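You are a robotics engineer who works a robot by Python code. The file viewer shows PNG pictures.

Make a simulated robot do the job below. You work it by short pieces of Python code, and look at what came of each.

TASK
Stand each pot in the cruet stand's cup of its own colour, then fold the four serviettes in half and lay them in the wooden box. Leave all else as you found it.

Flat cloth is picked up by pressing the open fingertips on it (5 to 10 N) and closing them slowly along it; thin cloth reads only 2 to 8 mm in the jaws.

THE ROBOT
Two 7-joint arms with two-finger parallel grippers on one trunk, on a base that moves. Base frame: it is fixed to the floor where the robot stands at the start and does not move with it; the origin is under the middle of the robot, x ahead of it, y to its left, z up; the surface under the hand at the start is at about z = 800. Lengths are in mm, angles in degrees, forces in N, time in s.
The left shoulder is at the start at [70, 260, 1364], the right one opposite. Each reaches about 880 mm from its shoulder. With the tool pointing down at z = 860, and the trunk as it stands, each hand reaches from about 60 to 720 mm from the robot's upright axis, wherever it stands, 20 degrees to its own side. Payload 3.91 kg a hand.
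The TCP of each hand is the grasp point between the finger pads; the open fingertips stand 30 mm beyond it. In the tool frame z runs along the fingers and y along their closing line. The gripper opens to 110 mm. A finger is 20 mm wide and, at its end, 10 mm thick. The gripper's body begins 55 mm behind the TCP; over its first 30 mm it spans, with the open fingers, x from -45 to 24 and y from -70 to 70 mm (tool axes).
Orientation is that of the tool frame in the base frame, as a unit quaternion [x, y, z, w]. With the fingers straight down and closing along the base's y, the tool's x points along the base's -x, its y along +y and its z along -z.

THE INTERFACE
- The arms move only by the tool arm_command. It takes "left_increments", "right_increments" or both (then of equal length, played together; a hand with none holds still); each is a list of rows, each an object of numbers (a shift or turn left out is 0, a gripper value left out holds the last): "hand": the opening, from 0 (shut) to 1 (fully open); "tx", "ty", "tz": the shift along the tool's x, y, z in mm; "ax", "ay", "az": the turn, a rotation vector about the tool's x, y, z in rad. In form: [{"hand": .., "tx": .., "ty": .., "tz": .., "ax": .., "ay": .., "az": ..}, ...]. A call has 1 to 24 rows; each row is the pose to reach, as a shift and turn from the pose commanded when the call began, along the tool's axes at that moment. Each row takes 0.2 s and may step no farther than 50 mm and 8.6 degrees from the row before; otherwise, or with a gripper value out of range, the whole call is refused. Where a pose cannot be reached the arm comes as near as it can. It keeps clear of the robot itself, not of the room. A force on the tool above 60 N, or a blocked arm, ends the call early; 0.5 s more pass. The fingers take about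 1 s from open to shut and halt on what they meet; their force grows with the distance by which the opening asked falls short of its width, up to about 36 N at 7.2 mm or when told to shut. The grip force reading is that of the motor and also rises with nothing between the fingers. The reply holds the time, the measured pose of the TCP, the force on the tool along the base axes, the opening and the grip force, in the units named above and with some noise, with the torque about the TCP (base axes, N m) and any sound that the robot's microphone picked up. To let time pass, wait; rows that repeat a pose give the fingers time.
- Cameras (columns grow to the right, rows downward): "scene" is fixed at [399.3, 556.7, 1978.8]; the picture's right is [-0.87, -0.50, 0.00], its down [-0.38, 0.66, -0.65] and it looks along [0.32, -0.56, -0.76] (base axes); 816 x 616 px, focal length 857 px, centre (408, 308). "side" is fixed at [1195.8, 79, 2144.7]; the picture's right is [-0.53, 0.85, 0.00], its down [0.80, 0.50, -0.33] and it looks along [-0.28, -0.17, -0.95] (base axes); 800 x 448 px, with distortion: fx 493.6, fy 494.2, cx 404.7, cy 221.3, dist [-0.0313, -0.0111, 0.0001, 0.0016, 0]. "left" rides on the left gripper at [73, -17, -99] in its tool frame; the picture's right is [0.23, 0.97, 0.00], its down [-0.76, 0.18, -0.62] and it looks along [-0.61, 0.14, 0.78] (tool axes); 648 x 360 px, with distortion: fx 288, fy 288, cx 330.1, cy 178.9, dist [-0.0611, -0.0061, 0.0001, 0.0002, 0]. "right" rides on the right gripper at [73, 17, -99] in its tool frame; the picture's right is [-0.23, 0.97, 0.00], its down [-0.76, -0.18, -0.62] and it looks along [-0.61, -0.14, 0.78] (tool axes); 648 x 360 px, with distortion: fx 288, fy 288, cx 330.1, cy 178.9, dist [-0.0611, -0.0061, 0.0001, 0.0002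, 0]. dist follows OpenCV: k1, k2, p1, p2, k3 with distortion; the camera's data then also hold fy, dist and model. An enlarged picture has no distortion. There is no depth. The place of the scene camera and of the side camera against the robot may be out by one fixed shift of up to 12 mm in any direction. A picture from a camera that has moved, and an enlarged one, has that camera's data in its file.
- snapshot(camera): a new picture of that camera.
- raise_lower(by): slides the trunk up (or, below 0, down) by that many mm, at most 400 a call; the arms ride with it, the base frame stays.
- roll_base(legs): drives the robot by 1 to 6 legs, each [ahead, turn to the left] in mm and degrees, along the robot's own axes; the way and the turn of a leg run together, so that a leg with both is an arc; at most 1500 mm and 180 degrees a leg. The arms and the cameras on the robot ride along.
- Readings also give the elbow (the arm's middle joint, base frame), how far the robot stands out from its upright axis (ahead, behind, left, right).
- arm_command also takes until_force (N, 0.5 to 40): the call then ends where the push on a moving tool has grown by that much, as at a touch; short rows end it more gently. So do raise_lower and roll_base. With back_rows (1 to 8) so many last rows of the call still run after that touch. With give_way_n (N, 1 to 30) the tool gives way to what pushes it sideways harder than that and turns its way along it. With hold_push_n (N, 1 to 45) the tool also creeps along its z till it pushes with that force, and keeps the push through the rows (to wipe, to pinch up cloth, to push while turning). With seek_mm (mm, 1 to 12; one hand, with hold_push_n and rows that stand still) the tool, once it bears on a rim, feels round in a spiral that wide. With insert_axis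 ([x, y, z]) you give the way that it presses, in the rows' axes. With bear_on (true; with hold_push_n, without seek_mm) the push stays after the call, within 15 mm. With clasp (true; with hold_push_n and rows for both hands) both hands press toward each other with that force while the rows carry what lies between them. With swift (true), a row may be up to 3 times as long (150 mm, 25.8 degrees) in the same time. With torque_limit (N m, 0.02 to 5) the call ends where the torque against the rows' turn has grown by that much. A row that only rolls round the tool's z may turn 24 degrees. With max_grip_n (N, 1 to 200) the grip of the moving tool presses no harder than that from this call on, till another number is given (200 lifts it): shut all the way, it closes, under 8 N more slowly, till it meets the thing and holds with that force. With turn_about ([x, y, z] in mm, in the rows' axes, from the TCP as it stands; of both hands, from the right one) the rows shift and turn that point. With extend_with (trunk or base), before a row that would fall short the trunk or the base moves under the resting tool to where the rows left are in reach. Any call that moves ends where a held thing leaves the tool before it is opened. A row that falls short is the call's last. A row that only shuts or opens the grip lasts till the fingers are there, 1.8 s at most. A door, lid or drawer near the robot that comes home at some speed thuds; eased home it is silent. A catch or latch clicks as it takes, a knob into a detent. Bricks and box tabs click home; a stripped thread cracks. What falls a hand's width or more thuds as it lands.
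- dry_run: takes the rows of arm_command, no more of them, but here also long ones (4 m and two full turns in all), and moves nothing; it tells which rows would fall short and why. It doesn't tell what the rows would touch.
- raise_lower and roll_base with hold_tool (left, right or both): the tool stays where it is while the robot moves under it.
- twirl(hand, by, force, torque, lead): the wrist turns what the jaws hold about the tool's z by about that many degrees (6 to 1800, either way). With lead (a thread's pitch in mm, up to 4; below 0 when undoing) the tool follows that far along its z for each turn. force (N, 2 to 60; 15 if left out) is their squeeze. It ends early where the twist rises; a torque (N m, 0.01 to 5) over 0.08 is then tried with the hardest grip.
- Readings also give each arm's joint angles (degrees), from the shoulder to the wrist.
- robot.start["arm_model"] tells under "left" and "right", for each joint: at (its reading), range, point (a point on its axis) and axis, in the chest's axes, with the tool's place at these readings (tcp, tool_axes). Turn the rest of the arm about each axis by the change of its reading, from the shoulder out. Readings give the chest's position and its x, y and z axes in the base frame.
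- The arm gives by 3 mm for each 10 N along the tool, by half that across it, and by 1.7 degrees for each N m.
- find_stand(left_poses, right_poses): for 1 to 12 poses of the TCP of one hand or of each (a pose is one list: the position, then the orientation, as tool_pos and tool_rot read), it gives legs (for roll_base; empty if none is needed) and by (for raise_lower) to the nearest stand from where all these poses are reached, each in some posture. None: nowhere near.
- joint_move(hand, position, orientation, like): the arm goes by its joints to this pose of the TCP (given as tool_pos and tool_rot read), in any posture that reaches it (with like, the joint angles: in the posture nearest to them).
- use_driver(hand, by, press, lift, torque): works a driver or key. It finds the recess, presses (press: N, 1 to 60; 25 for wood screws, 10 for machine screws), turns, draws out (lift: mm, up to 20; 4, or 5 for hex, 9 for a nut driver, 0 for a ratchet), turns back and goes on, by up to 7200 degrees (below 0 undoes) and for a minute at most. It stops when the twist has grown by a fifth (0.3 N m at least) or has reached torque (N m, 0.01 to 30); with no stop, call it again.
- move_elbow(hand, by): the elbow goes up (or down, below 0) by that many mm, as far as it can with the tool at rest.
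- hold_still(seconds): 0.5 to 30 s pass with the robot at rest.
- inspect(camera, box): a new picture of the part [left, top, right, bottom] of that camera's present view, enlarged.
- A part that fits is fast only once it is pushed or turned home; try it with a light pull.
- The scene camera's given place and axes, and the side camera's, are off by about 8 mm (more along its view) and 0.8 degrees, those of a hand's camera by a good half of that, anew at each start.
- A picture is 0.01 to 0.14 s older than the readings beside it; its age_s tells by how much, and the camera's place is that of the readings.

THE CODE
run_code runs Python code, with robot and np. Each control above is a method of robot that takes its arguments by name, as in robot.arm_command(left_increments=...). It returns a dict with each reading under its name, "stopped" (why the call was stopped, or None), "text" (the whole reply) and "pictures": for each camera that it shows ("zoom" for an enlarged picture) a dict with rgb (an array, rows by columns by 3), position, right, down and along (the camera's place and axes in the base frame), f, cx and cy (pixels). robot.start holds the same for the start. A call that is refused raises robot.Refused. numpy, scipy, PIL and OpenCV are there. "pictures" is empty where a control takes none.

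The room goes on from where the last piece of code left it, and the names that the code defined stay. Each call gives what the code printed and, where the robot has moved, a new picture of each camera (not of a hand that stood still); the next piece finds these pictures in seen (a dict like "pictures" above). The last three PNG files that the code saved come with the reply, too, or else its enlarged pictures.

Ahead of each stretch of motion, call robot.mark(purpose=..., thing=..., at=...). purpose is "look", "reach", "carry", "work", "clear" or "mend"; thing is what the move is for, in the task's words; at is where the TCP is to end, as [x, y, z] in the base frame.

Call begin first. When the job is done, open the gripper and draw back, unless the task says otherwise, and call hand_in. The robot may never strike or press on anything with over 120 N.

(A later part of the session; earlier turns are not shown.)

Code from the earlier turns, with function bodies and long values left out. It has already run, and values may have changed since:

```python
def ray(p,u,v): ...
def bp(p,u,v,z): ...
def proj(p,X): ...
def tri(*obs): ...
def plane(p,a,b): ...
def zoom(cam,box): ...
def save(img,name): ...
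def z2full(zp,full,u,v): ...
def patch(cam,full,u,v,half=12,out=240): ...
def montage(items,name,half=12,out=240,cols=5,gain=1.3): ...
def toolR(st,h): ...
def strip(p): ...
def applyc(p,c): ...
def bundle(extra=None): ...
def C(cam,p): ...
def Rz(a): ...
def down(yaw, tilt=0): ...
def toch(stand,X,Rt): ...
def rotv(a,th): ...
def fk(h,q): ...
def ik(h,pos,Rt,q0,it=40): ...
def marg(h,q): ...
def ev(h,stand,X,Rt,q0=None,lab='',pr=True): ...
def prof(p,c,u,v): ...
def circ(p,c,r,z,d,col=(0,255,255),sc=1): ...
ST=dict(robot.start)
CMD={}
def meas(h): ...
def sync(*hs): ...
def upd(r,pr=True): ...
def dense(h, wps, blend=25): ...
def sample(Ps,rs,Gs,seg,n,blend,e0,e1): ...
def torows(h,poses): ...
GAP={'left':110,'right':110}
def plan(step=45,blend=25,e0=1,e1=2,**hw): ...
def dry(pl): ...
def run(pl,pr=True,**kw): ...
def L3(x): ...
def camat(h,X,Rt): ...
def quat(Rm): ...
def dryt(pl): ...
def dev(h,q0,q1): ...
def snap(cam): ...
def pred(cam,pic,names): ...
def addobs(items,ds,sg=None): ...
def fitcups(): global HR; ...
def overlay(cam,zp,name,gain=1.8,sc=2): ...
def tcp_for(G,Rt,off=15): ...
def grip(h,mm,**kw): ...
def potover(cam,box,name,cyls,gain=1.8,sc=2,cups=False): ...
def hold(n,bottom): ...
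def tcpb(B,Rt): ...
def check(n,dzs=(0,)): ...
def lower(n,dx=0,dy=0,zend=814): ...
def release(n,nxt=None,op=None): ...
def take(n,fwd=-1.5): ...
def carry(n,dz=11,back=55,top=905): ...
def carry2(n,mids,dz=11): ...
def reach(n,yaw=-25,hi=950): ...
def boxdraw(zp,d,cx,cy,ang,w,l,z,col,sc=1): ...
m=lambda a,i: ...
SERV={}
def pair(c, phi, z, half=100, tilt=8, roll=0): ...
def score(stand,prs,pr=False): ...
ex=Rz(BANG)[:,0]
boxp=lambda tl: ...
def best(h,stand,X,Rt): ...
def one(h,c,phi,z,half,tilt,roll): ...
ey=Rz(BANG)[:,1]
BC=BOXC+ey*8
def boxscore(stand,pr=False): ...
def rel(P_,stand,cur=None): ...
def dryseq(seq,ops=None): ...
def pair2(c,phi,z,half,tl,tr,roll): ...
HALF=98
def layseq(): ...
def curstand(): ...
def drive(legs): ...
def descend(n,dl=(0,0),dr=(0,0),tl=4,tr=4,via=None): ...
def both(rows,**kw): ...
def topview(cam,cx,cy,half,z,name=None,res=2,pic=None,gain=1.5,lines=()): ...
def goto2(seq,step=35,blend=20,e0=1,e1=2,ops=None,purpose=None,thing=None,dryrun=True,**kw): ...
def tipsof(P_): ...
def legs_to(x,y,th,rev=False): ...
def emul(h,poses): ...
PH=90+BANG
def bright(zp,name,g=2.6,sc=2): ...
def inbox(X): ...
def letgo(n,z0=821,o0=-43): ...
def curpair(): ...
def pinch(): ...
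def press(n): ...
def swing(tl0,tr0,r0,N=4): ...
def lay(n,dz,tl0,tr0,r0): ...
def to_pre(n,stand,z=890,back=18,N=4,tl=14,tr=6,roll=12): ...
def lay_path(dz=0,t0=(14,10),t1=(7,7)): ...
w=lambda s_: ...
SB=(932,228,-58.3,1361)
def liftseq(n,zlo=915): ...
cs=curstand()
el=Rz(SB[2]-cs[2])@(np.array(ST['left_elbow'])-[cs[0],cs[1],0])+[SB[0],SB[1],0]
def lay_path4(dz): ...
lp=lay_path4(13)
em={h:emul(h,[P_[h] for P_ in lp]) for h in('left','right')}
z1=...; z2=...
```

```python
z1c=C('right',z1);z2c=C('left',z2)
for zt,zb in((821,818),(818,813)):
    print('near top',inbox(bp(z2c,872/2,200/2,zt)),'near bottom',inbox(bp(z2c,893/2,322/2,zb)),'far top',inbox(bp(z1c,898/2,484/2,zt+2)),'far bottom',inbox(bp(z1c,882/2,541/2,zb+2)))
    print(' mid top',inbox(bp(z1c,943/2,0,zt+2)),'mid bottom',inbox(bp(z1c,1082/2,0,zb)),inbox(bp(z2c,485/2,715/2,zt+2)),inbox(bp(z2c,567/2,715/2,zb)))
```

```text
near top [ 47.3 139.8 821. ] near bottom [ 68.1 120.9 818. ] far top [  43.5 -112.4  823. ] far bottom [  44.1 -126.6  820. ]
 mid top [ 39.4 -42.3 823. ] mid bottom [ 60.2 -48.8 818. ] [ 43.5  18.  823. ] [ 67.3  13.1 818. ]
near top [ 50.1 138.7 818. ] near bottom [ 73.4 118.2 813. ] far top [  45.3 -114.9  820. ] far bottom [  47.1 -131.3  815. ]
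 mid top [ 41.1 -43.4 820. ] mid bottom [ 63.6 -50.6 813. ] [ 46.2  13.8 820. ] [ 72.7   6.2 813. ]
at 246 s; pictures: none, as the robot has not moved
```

```python
def hands(ol,orr,z,dy=0,tl=6,tr=9,roll=15,zr=None):
    pl_=BC+ex*ol+ey*(dy+HALF);pr_=BC+ex*orr+ey*(dy-HALF);v=pl_-pr_;ph=np.degrees(np.arctan2(v[1],v[0]));cm=(pl_+pr_)/2
    return {'left':one('left',cm,ph,z,HALF,tl,roll),'right':one('right',cm,ph,z if zr is None else zr,HALF,tr,roll)}
seq=[hands(-12,-12,862,0,roll=12),hands(22,22,897,0,roll=16),hands(48,46,922,-3,roll=18),hands(64,58,922,-8,roll=18)]
em={h:emul(h,[P_[h] for P_ in seq]) for h in('left','right')}
for h in em: print([(e.round(),int(q[1]),int(q[3]),int(q[4])) for e,q in em[h]])
def look2(g=2.2):
    global z1,z2,z1c,z2c
    z1=zoom('right',[200,0,520,178]);bright(z1,'a.png',g);z2=zoom('left',[200,0,520,178]);bright(z2,'b.png',g*1.2);z1c=C('right',z1);z2c=C('left',z2)
if min(q[3] for e,q in em['right'])>22:
    r=goto2(seq,step=16,blend=8,purpose='mend',thing='yellow serviette (layers not matched)');look2()
```

```text
[(array([1217.,  -17., 1239.]), -21, 41, -70), (array([1243.,  -21., 1262.]), -17, 48, -75), (array([1262.,  -22., 1279.]), -15, 51, -78), (array([1271.,  -20., 1281.]), -14, 51, -77)]
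[(array([ 939., -155., 1114.]), -7, 44, 1), (array([ 956., -153., 1126.]), -9, 45, 0), (array([ 969., -157., 1143.]), -11, 44, 1), (array([ 978., -166., 1161.]), -11, 37, 2)]
every row is in reach 11
t 248.9 stopped None base [927.2, 255.9, -56.8]
  left [1235.8, -230.9, 951.7] F [-0.1, 0.2, 0.0] gap 2.2 grip 36.1 q [80, -14, -110, 53, -76, -16, 128] elb [1271.0, -21.0, 1288.0]
  right [1240.0, -425.1, 951.5] F [-0.1, -0.1, -0.2] gap 2.7 grip 5.0 q [51, -12, 2, 39, 2, -72, 37] elb [977.0, -163.0, 1155.0]
   left joints allow a turn about the tool's z of: [150.0, -50.0] | right joints allow a turn about the tool's z of: [60.0, -270.0] | stops so far: 2
at 250 s; pictures: scene, right, left, side, a.png, b.png
```

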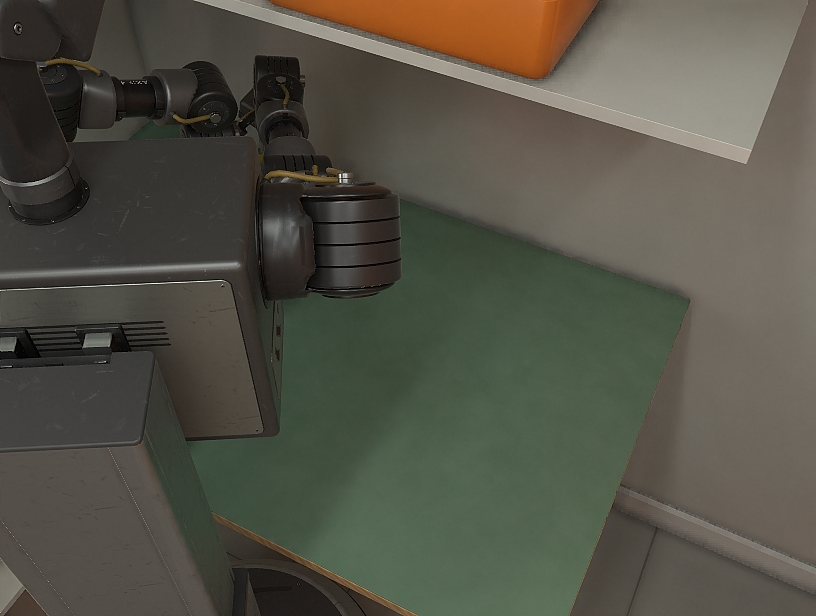

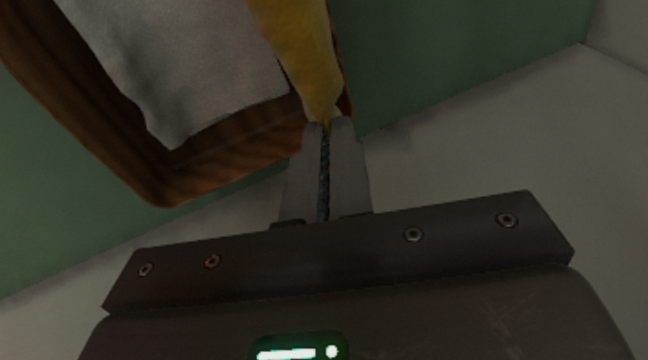

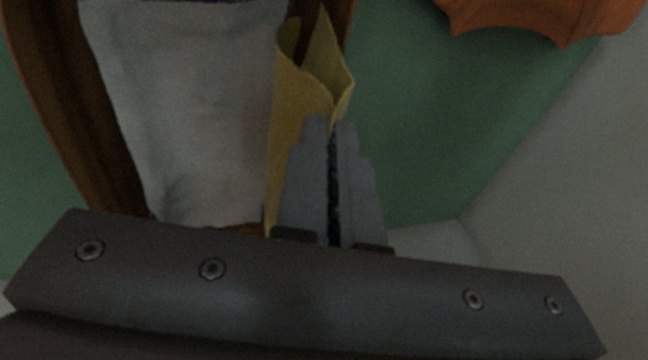

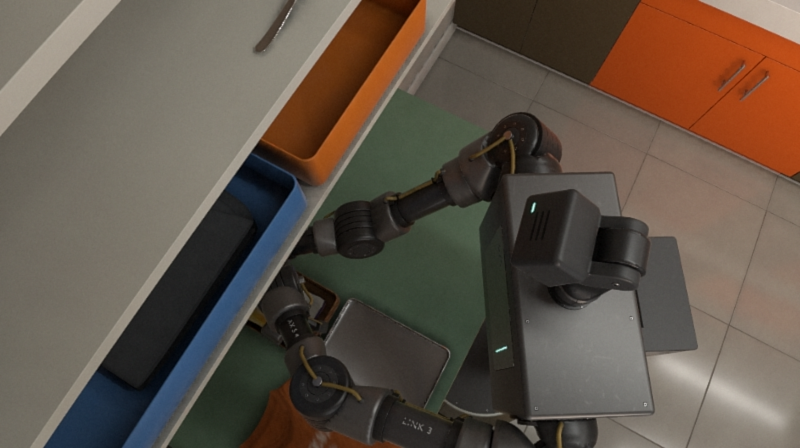

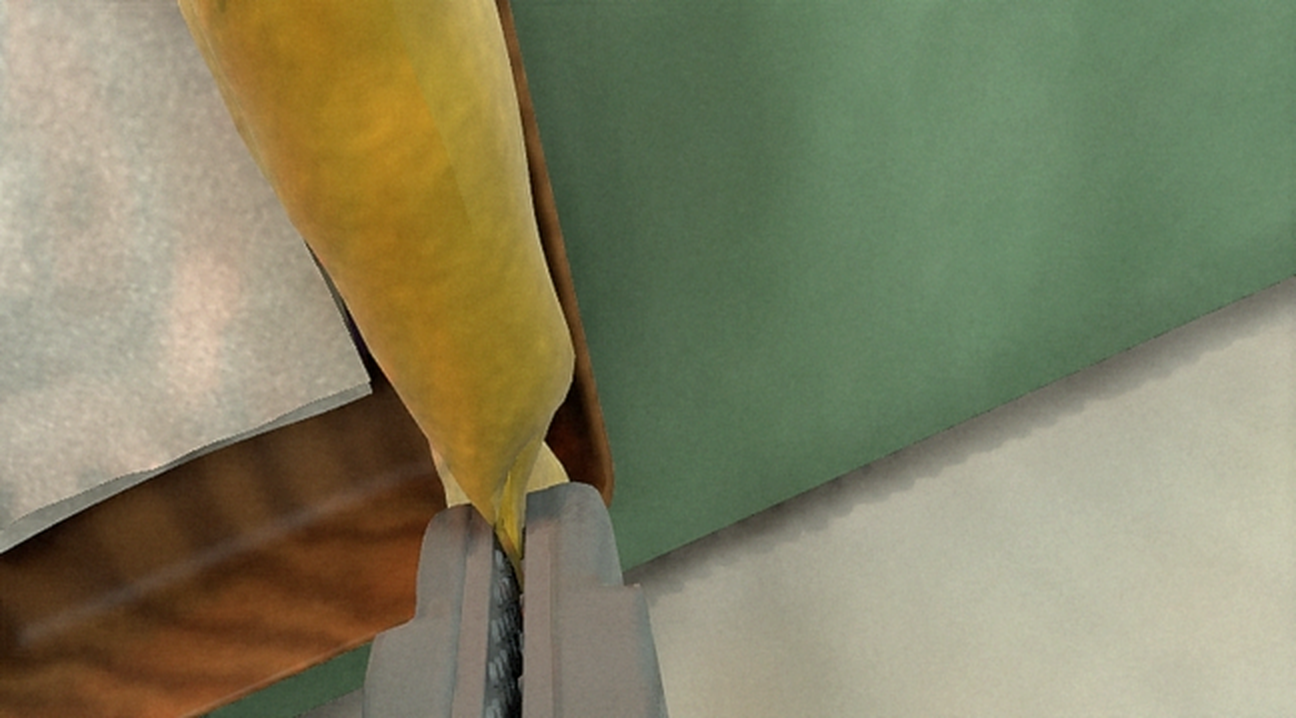

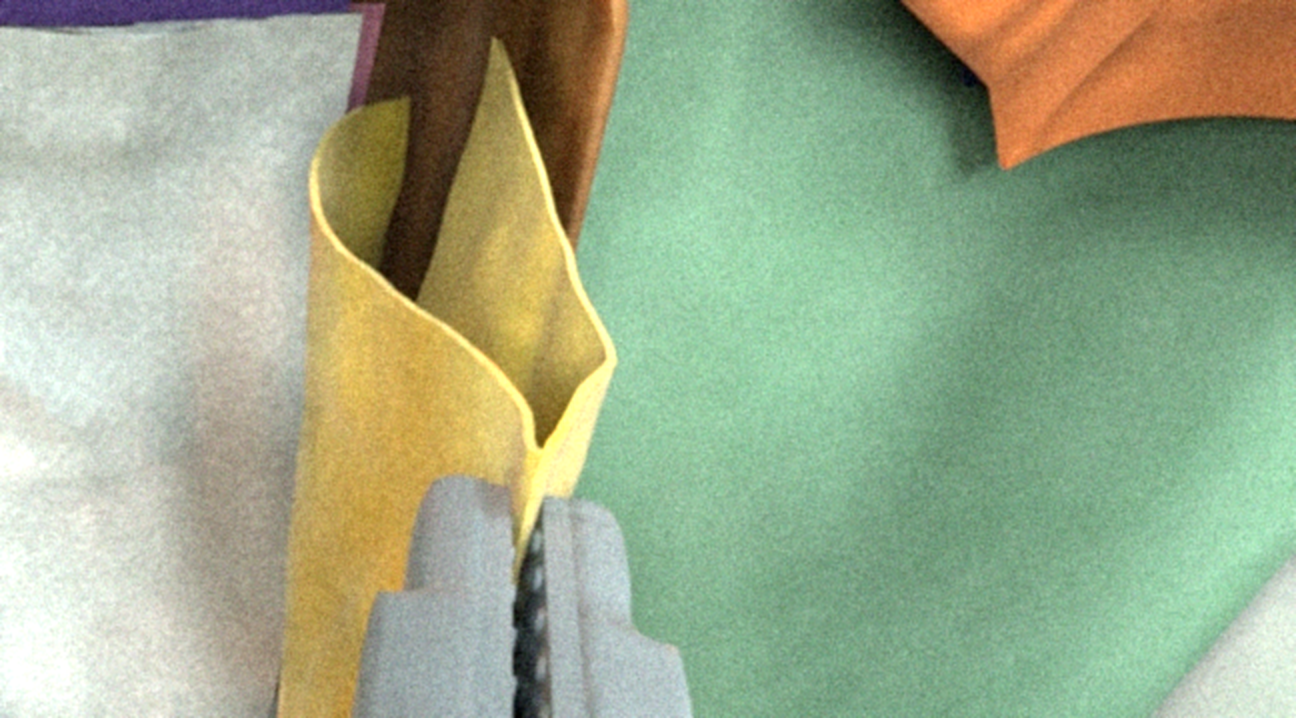

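```python
for z_ in(808,813,818): print('bottom corner',inbox(bp(z2c,409/2,99/2,z_)))
for z_ in(815,822,830): print('top corner',inbox(bp(z2c,497/2,39/2,z_)))
print('white near corner',inbox(bp(z2c,362/2,14/2,815)),'white far corner',inbox(bp(z1c,370/2,385/2,816)))
print({h:inbox(v) for h,v in tipsof(CMD).items()})
```

```text
bottom corner [ 73.5 116.4 808. ]
bottom corner [ 72.2 117.9 813. ]
bottom corner [ 70.9 119.4 818. ]
top corner [ 86.3 129.9 815. ]
top corner [ 84.  131.7 822. ]
top corner [ 81.4 133.7 830. ]
white near corner [ 62.  130.7 815. ] white far corner [  51.7 -119.8  816. ]
{'left': array([ 64.,  98., 922.]), 'right': array([ 58., -98., 922.])}
at 250 s; pictures: none, as the robot has not moved
```

```python
seq=[hands(54,52,916,-12,roll=18),hands(36,33,896,-13,roll=17),hands(12,9,870,-13,roll=14),hands(-8,-12,847,-12,roll=10,tr=8),hands(-20,-24,836,-11,roll=7,tr=8)]
em={h:emul(h,[P_[h] for P_ in seq]) for h in('left','right')}
for h in em: print([(e.round(),int(q[1]),int(q[3]),int(q[4])) for e,q in em[h]])
if min(q[3] for e,q in em['right'])>18:
    r=goto2(seq,step=12,blend=6,purpose='mend',thing='yellow serviette (layers not matched)')
    z1=zoom('right',[220,0,560,189]);bright(z1,'a.png',2.0);z2=zoom('left',[240,50,580,239]);bright(z2,'b.png',2.5);z1c=C('right',z1);z2c=C('left',z2)
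```

```text
[(array([1253.,  -24., 1281.]), -17, 48, -75), (array([1234.,  -24., 1267.]), -19, 43, -73), (array([1214.,  -21., 1249.]), -22, 37, -69), (array([1205.,  -16., 1234.]), -23, 33, -65), (array([1203.,  -14., 1226.]), -23, 32, -63)]
[(array([ 975., -169., 1160.]), -10, 36, 1), (array([ 964., -168., 1148.]), -9, 37, 0), (array([ 954., -170., 1140.]), -8, 35, 1), (array([ 952., -178., 1145.]), -6, 29, 2), (array([ 952., -182., 1150.]), -6, 26, 3)]
every row is in reach 12
t 252.6 stopped None base [927.2, 255.9, -56.8]
  left [1157.6, -238.1, 866.7] F [0.2, 0.0, 0.5] gap 2.2 grip 35.8 q [68, -22, -112, 34, -64, -10, 118] elb [1206.0, -14.0, 1226.1]
  right [1164.3, -433.5, 866.7] F [-0.2, -0.2, -0.1] gap 2.7 grip 5.1 q [50, -6, -3, 29, 4, -68, 35] elb [950.0, -178.0, 1144.0]
   left joints allow a turn about the tool's z of: [300.0, -110.0] | right joints allow a turn about the tool's z of: [50.0, -240.0] | stops so far: 2
at 253 s; pictures: scene, right, left, side, a.png, b.png
```

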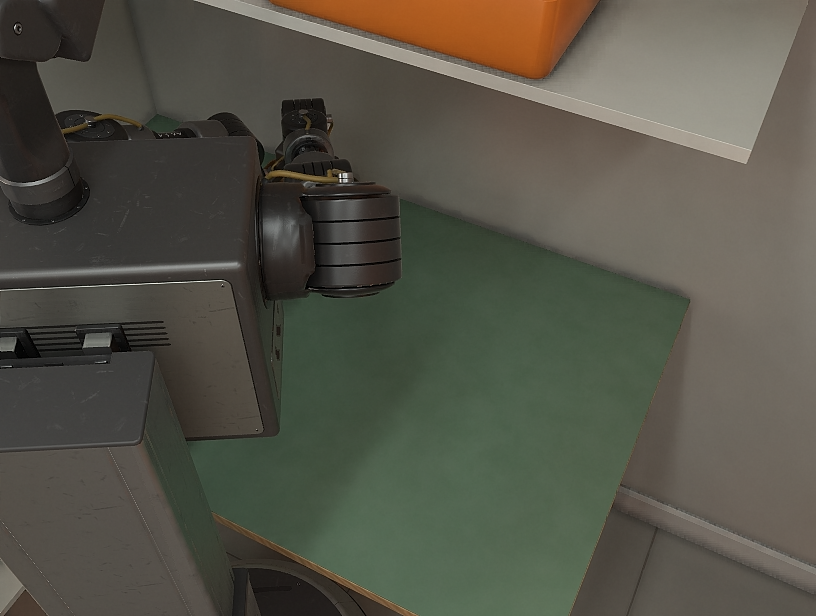

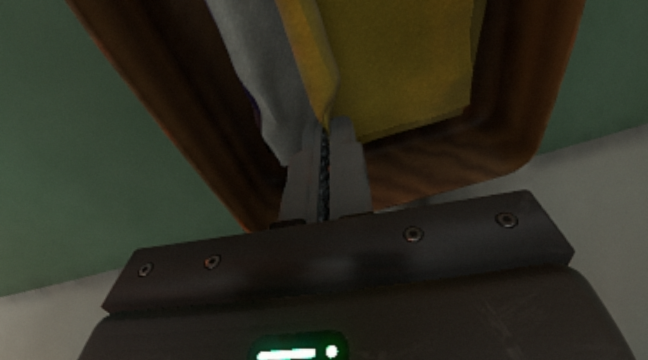

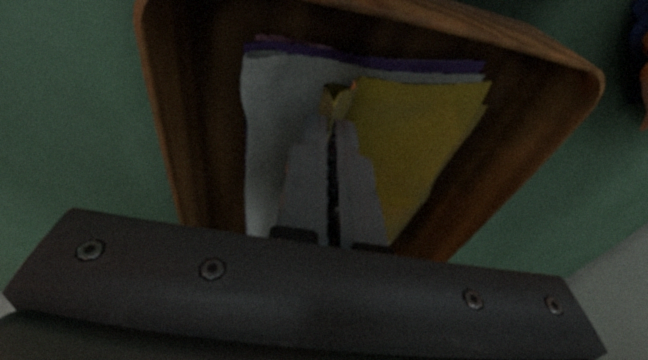

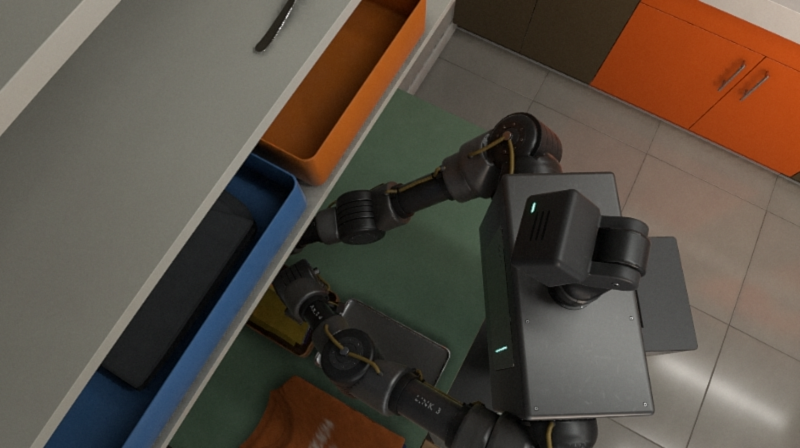

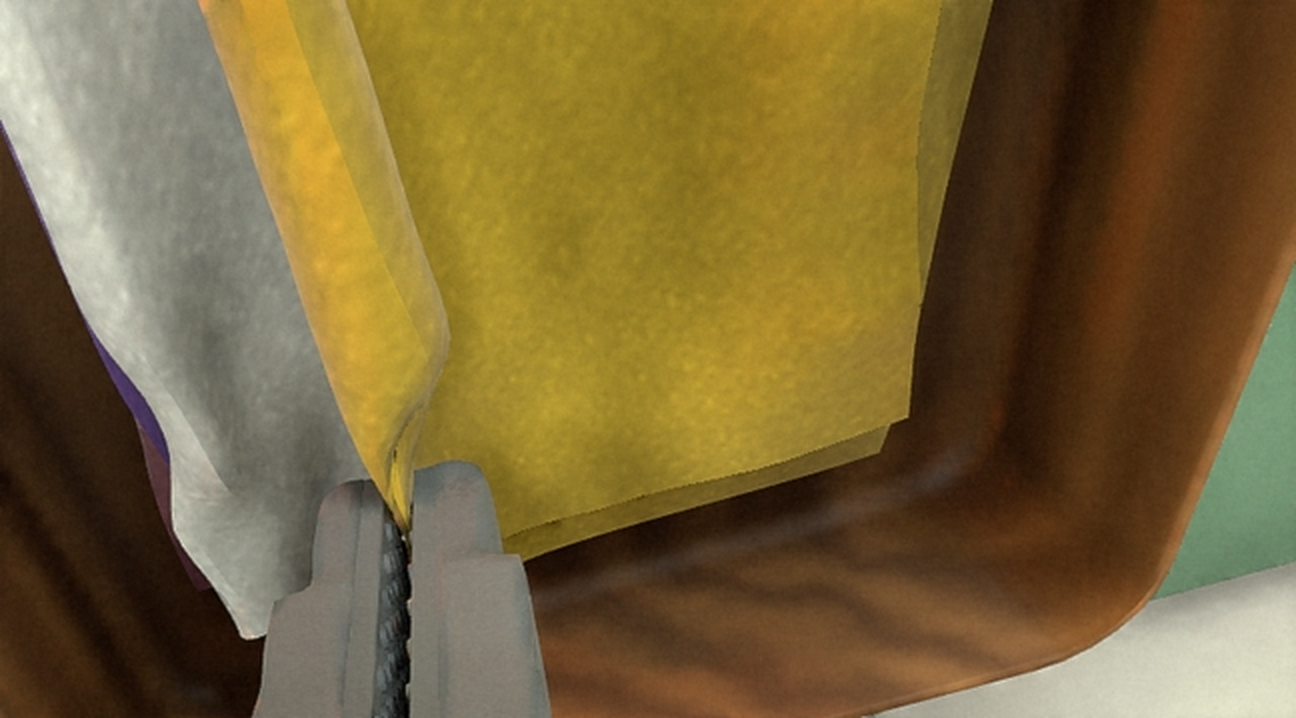

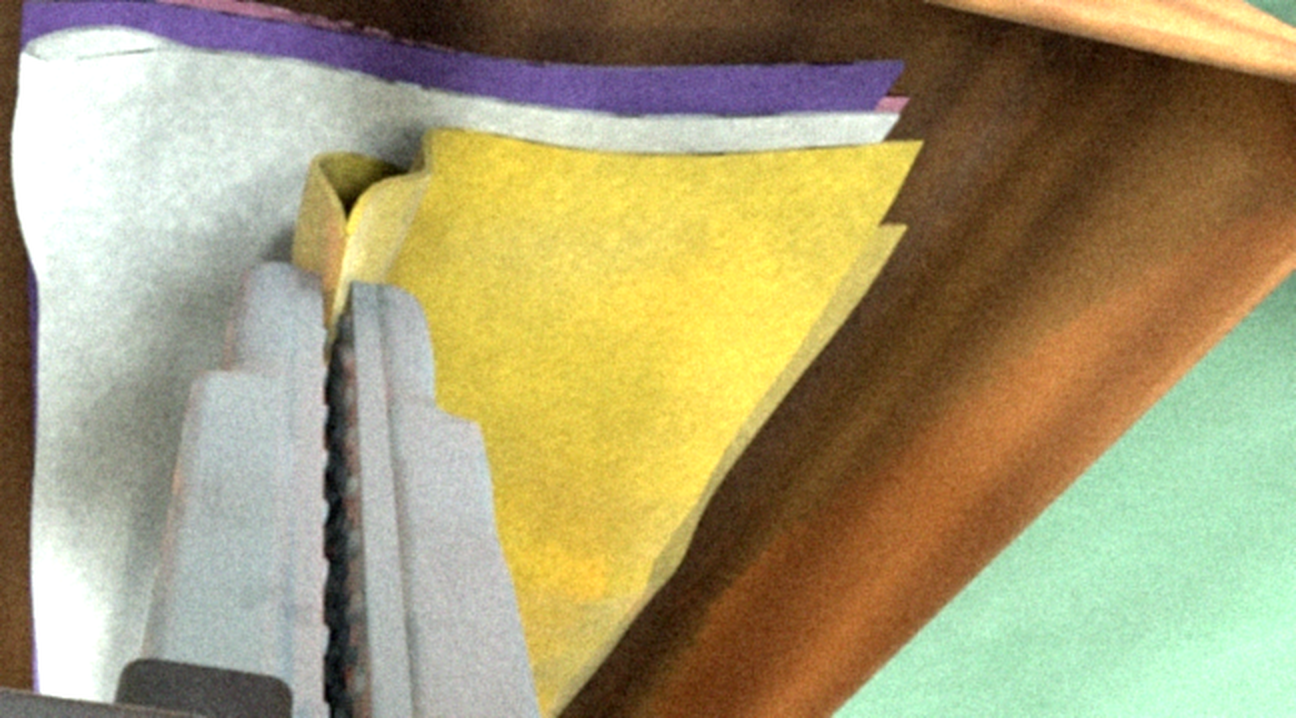

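```python
print('near top',inbox(bp(z2c,923/2,141/2,818)),'near bottom',inbox(bp(z2c,907/2,225/2,815)),'far top',inbox(bp(z1c,908/2,417/2,817)),'far bottom',inbox(bp(z1c,880/2,452/2,814)))
seq=[hands(-32,-35,843,-10,roll=6,tl=7,tr=8),hands(-42,-44,862,-8,roll=6,tl=8,tr=8),hands(-45,-45,925,0,roll=8,tl=9,tr=9)]
print(dryseq(seq))
robot.mark(purpose='clear',thing='yellow serviette',at=L3(seq[-1]['right'][0]))
r=upd(robot.arm_command(left_increments=[{'hand':24/110}],right_increments=[{'hand':24/110}]));GAP['left']=GAP['right']=24
r=goto2(seq,step=18,blend=6,ops=[24,24,80])
z1=zoom('right',[170,0,530,200]);bright(z1,'a.png',1.9);z2=zoom('left',[170,0,530,260]);bright(z2,'b.png',2.4);z1c=C('right',z1);z2c=C('left',z2)
```

```text
near top [ 63.8 129.6 818. ] near bottom [ 72.9 115.2 815. ] far top [  64.7 -123.6  817. ] far bottom [  61.9 -132.2  814. ]
every row is in reach
t 253.5 stopped None base [927.2, 255.9, -56.8]
  left [1157.3, -238.3, 866.1] F [0.0, 0.4, 0.3] gap 24.3 grip 0.1 q [68, -23, -112, 34, -64, -10, 118] elb [1205.0, -14.0, 1226.0]
  right [1163.9, -432.8, 866.5] F [0.0, -0.2, 0.2] gap 23.7 grip 0.0 q [49, -6, -3, 30, 4, -68, 35] elb [949.0, -177.0, 1142.0]
   left joints allow a turn about the tool's z of: [300.0, -110.0] | right joints allow a turn about the tool's z of: [50.0, -240.0] | stops so far: 2
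every row is in reach 7
t 255.3 stopped None base [927.2, 255.9, -56.8]
  left [1131.5, -227.3, 955.3] F [0.2, 0.1, -0.2] gap 80.3 grip 0.1 q [78, -18, -104, 59, -75, -17, 136] elb [1248.0, -25.0, 1280.0]
  right [1141.9, -422.9, 955.2] F [0.0, 0.0, -0.1] gap 79.7 grip 0.1 q [41, -5, -4, 62, 5, -91, 32] elb [923.0, -153.0, 1100.0]
   left joints allow a turn about the tool's z of: [190.0, -40.0] | right joints allow a turn about the tool's z of: [70.0, -360.0] | stops so far: 2
at 255 s; pictures: scene, right, left, side, a.png, b.png
```

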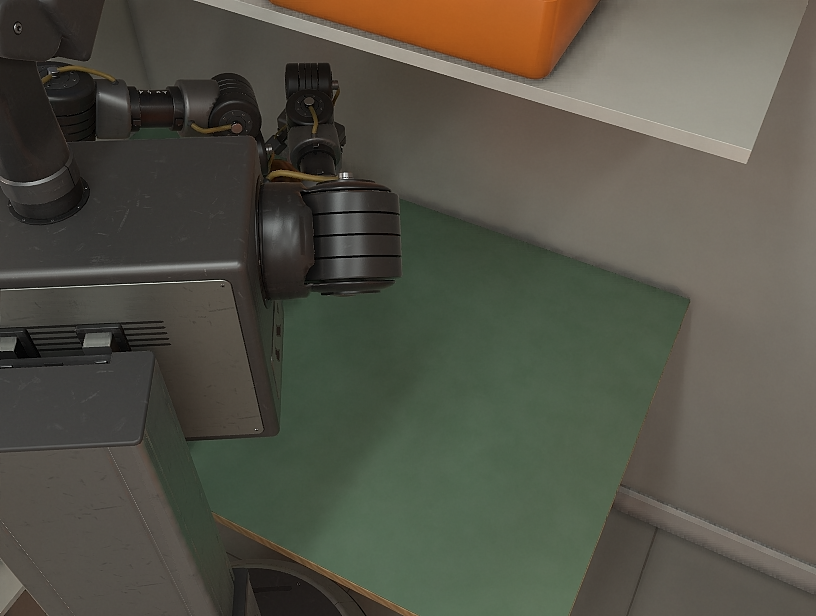

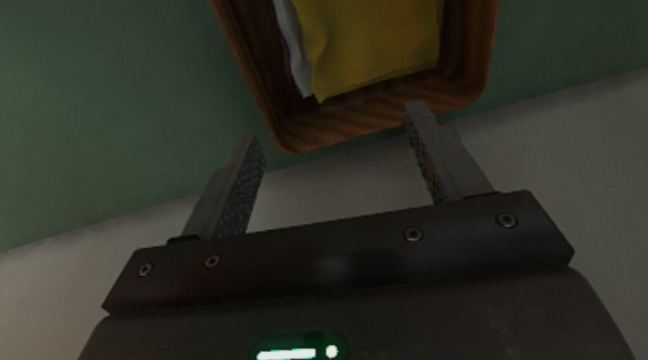

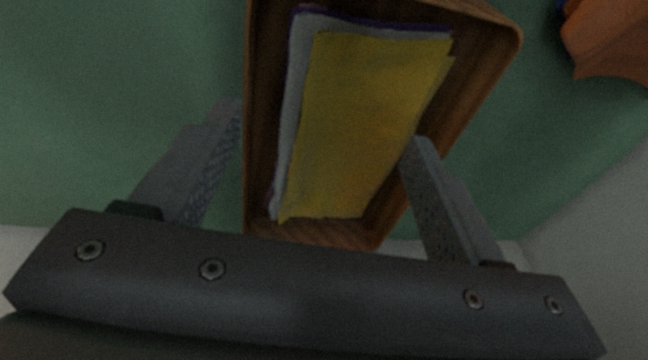

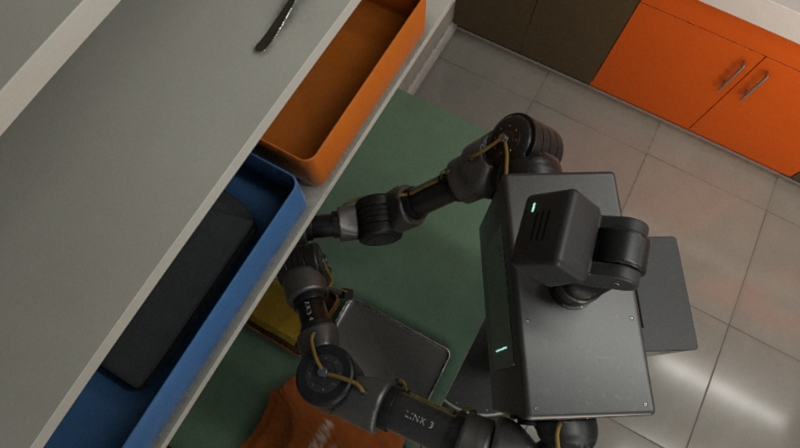

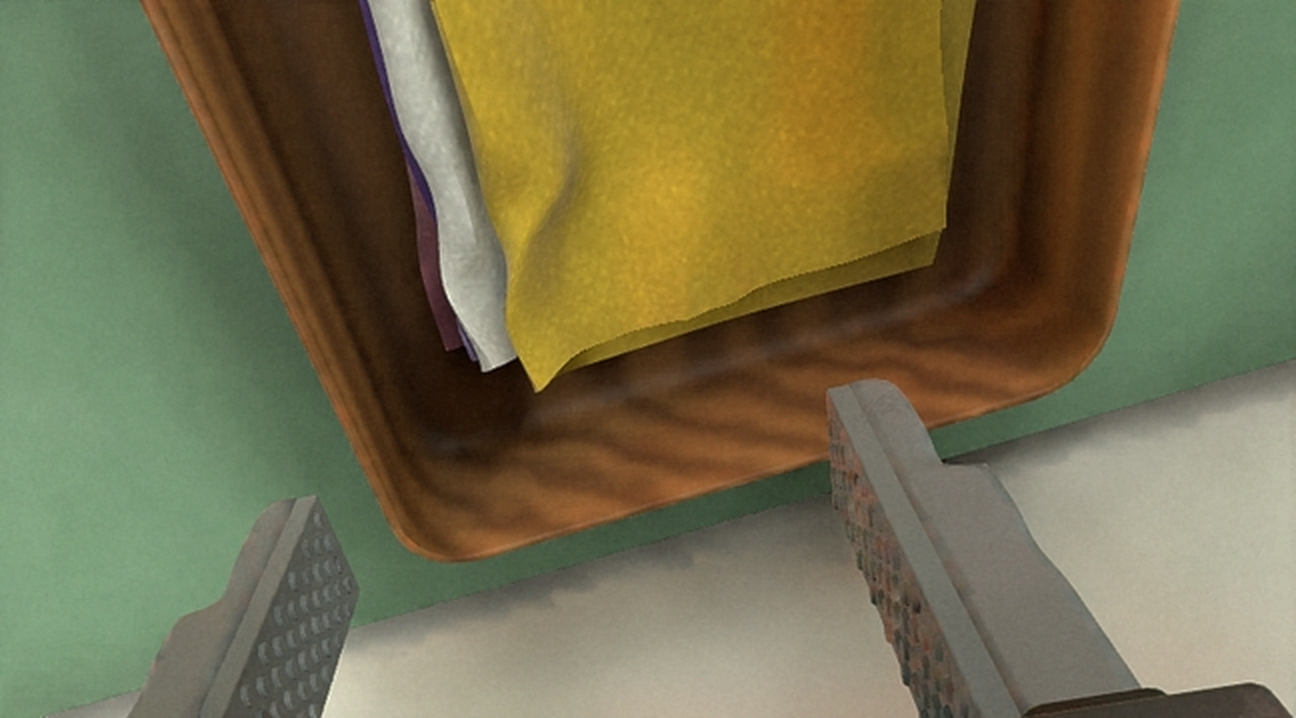

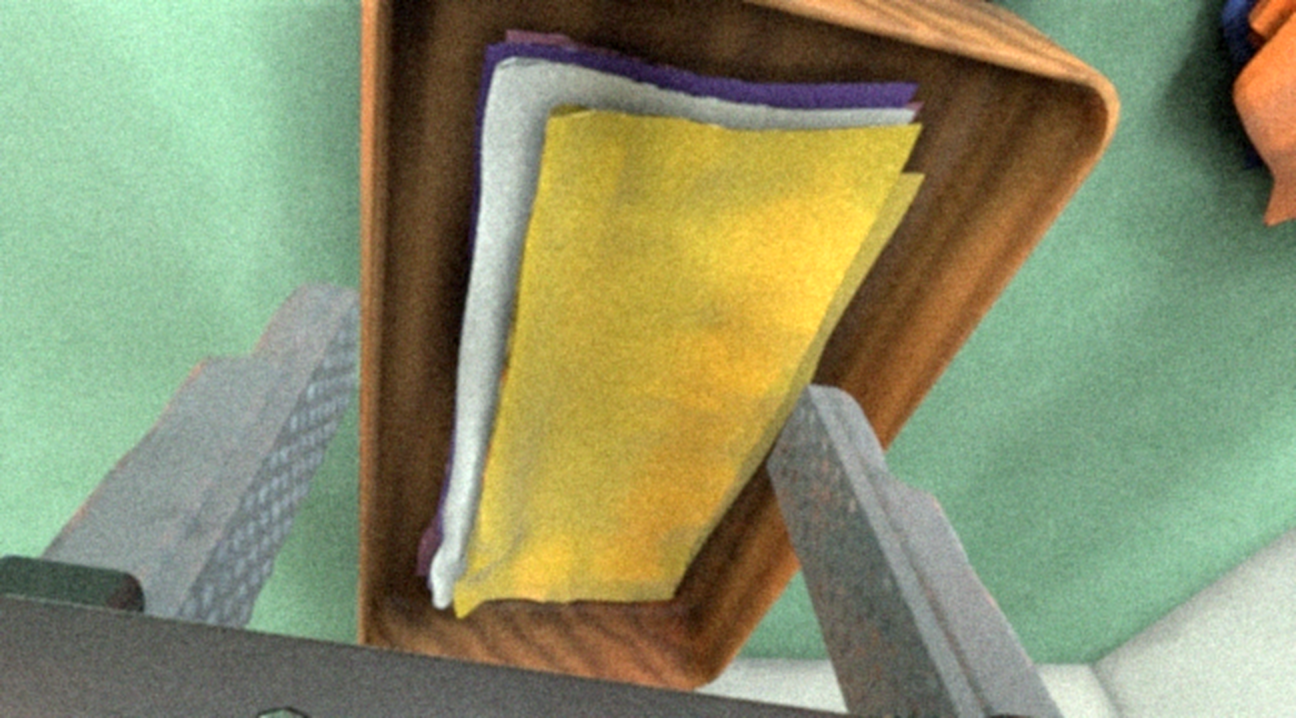

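```python
from PIL import Image
ims=[]
for c in ('left','right'):
    p=robot.snapshot(camera=c)['pictures'][c]
    ims.append(p['rgb'])
Image.fromarray(np.vstack(ims)).resize((1296,1440),Image.LANCZOS).save('hands_final.png')
for c in ('side','scene'):
    p=robot.snapshot(camera=c)['pictures'][c]
    Image.fromarray(p['rgb']).resize((p['rgb'].shape[1]*3//2,p['rgb'].shape[0]*3//2),Image.LANCZOS).save(c+'_final.png')
print(BC,ex,ey,HALF)
```

```text
[1186.7 -327.9    0. ] [1.  0.1 0. ] [-0.1  1.   0. ] 98
at 255 s; pictures: hands_final.png, side_final.png, scene_final.png
```

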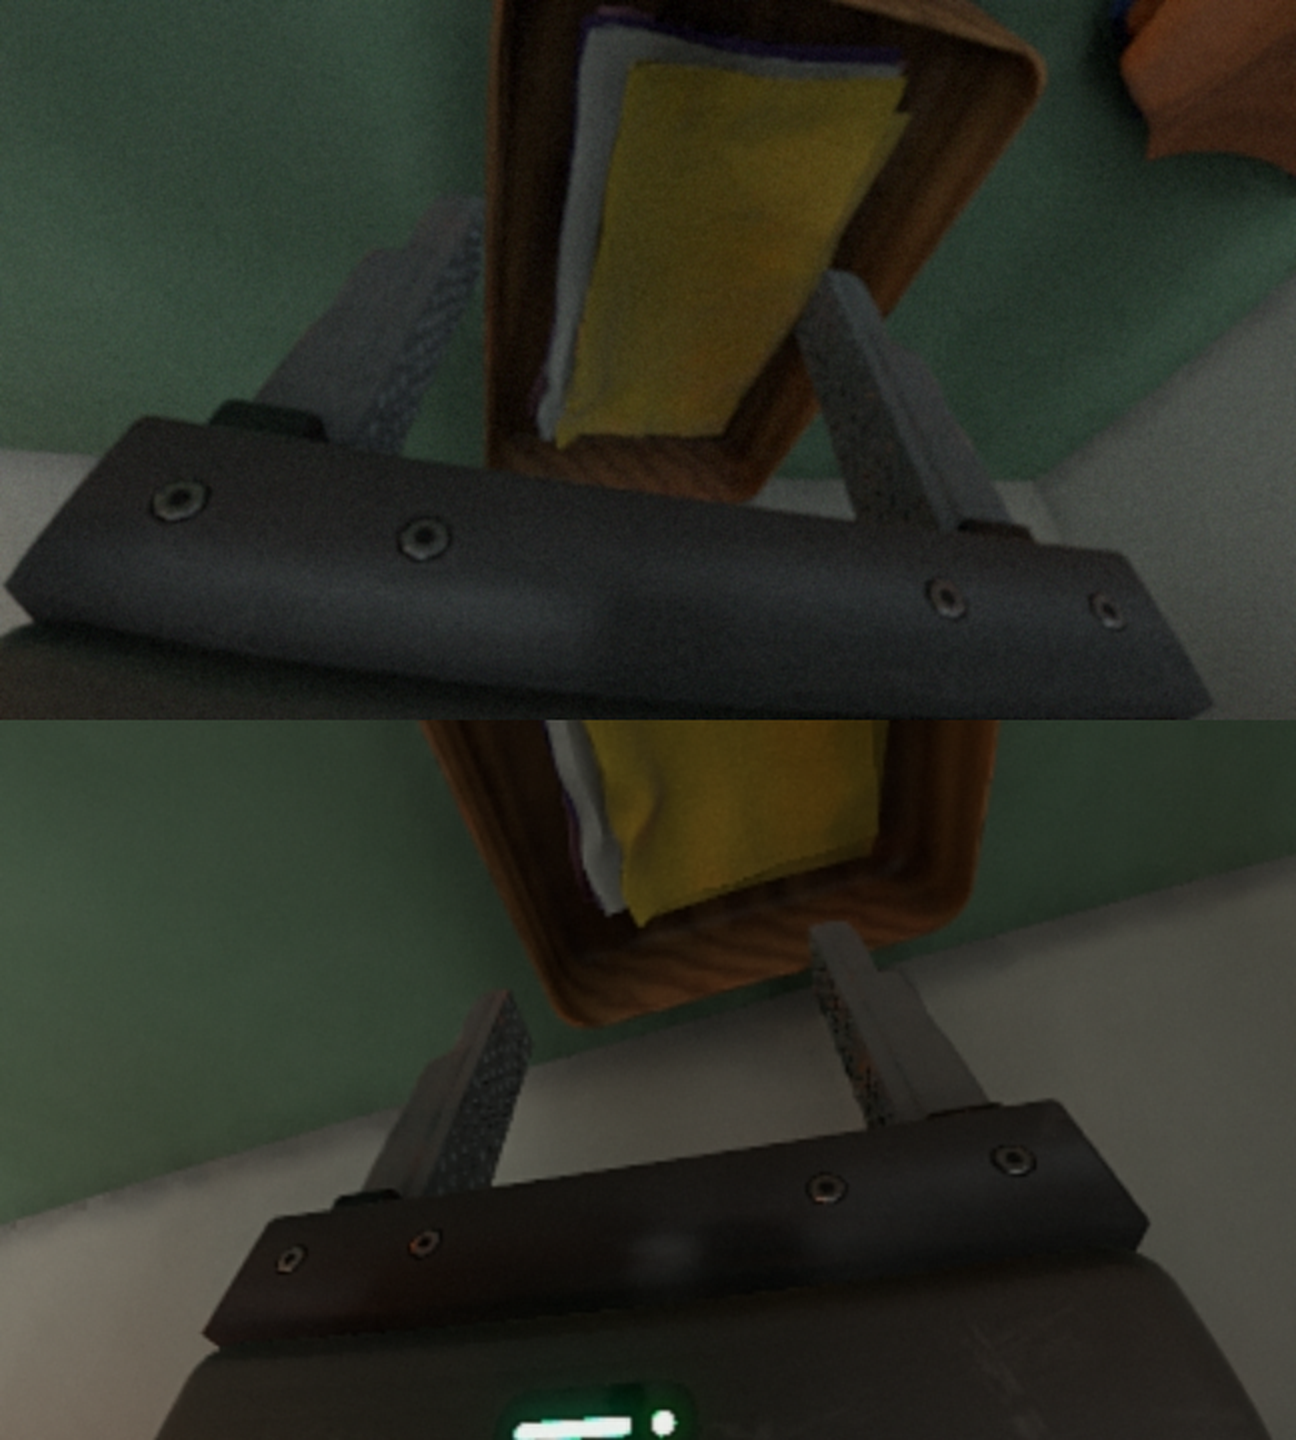

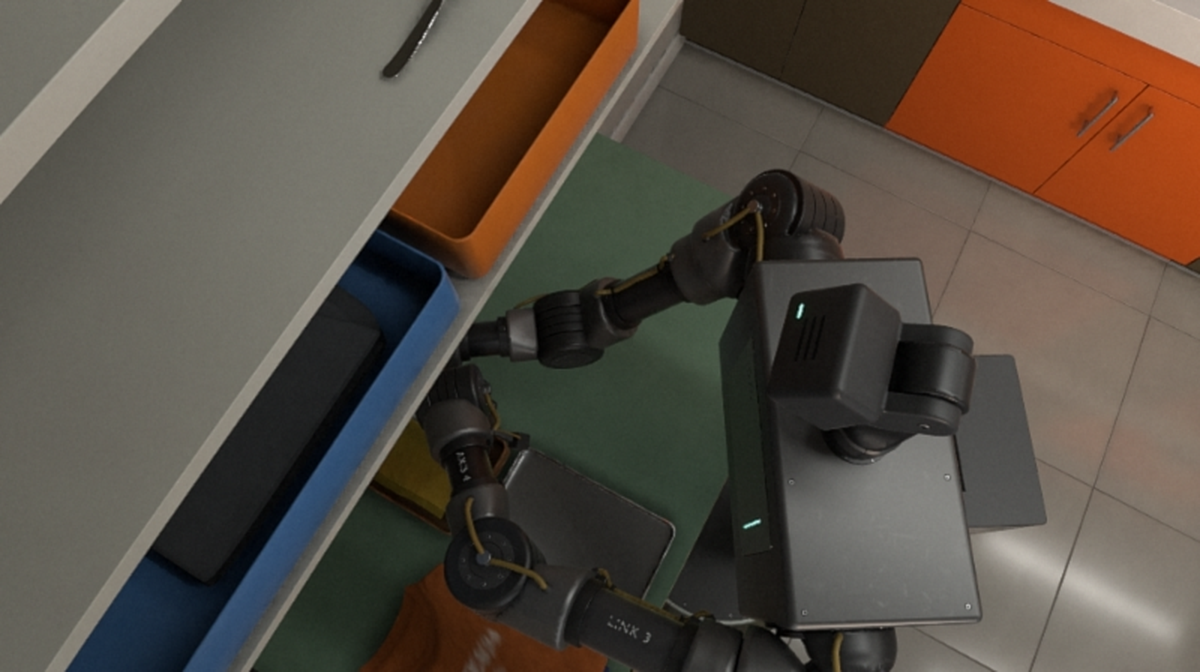

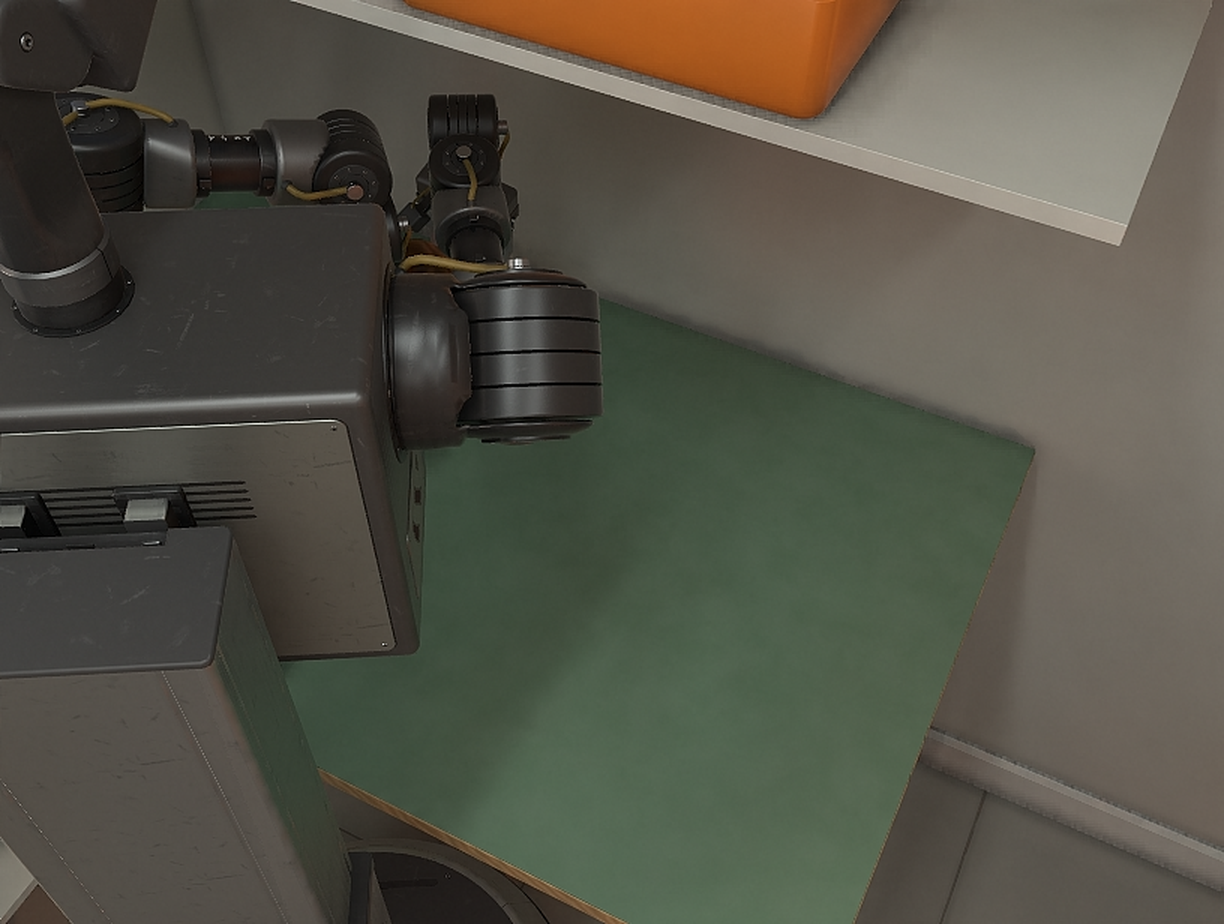

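```python
hd=np.radians(-56.8); back=-np.array([np.cos(hd),np.sin(hd),0])
d1=back*40+np.array([0,0,20.])
tgt={h:(CMD[h][0]+d1,CMD[h][1]) for h in('left','right')}
r=goto2([tgt],step=25,ops=[110],purpose='clear',thing='serviettes in the wooden box')
if r is not None and r['stopped'] is None:
    robot.mark(purpose='clear',thing='serviettes in the wooden box',at=L3(np.array(ST['right_tool_pos'])+back*250))
    r=drive([[-250,0]])
```

```text
every row is in reach 4
t 256.6 stopped None base [927.2, 255.9, -56.8]
  left [1110.0, -193.9, 974.7] F [0.2, 0.1, -0.2] gap 109.8 grip 0.2 q [81, -17, -106, 73, -77, -16, 150] elb [1256.0, -27.0, 1301.0]
  right [1120.0, -389.9, 975.4] F [0.2, 0.2, 0.0] gap 109.8 grip 0.0 q [35, -4, -6, 77, 5, -100, 33] elb [903.0, -130.0, 1074.0]
   left joints allow a turn about the tool's z of: [200.0, -20.0] | right joints allow a turn about the tool's z of: [160.0, -270.0] | stops so far: 2
t 258.3 stopped None base [782.1, 467.7, -56.9]
  left [966.9, 23.8, 976.9] F [0.0, 0.4, 0.2] gap 109.8 grip 0.0 q [81, -17, -106, 73, -77, -16, 150] elb [1115.0, 188.0, 1301.0]
  right [977.5, -171.8, 977.6] F [-0.6, 0.2, 0.2] gap 109.8 grip 0.0 q [35, -4, -6, 77, 5, -100, 33] elb [762.0, 85.0, 1073.0]
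   stops so far: 2
at 258 s; pictures: scene, right, left, side
```

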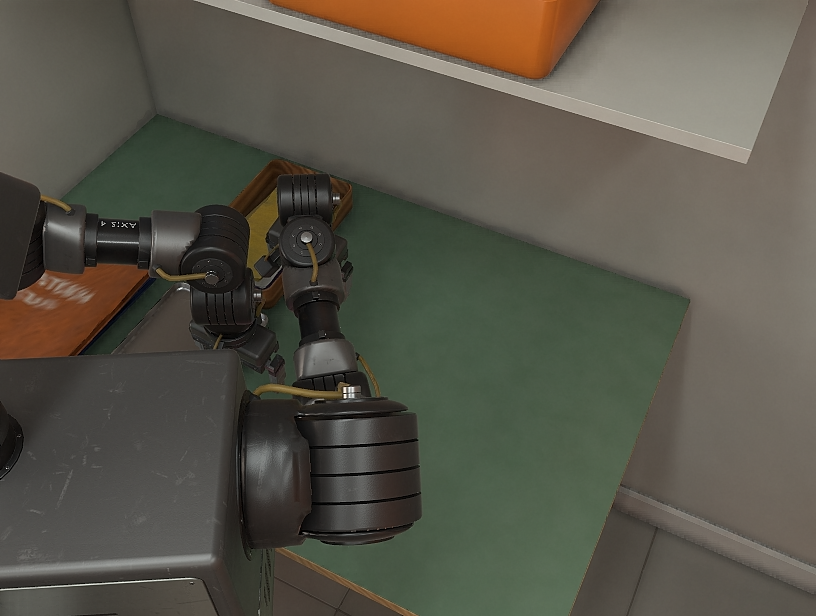

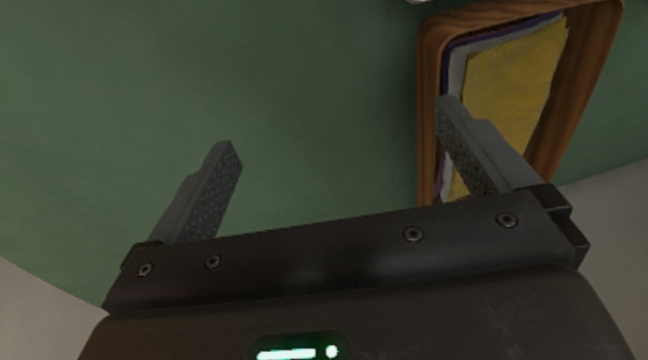

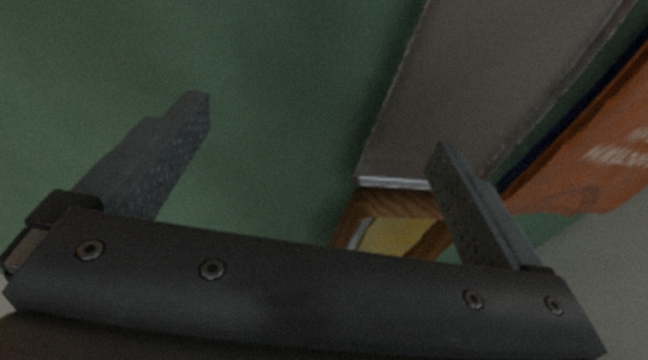

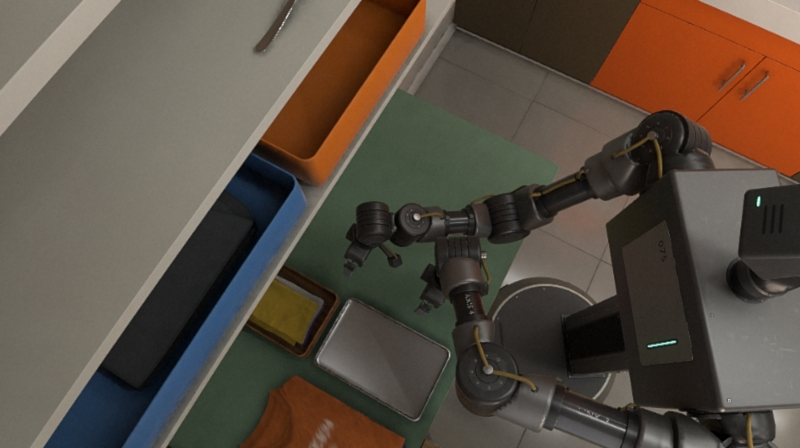

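```python
z=robot.inspect(camera='side',box=[230,240,390,380])
z2=robot.inspect(camera='right',box=[390,0,640,220])
```

```text
at 258 s; pictures: 430_zoom.png, 431_zoom.png
```

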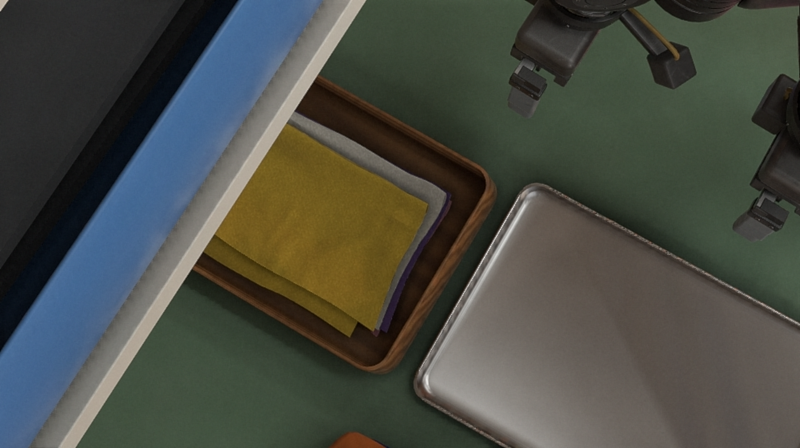

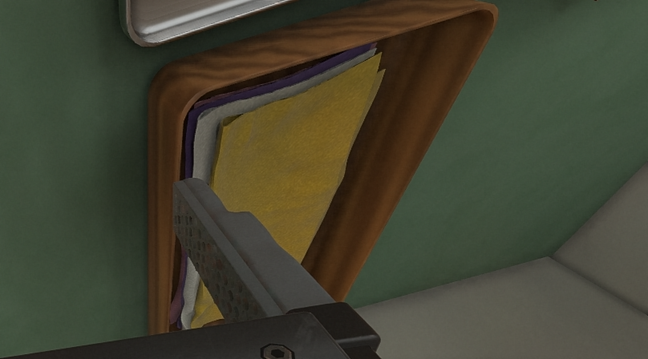

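Request:
hand_in()

```text
Handed in.
```

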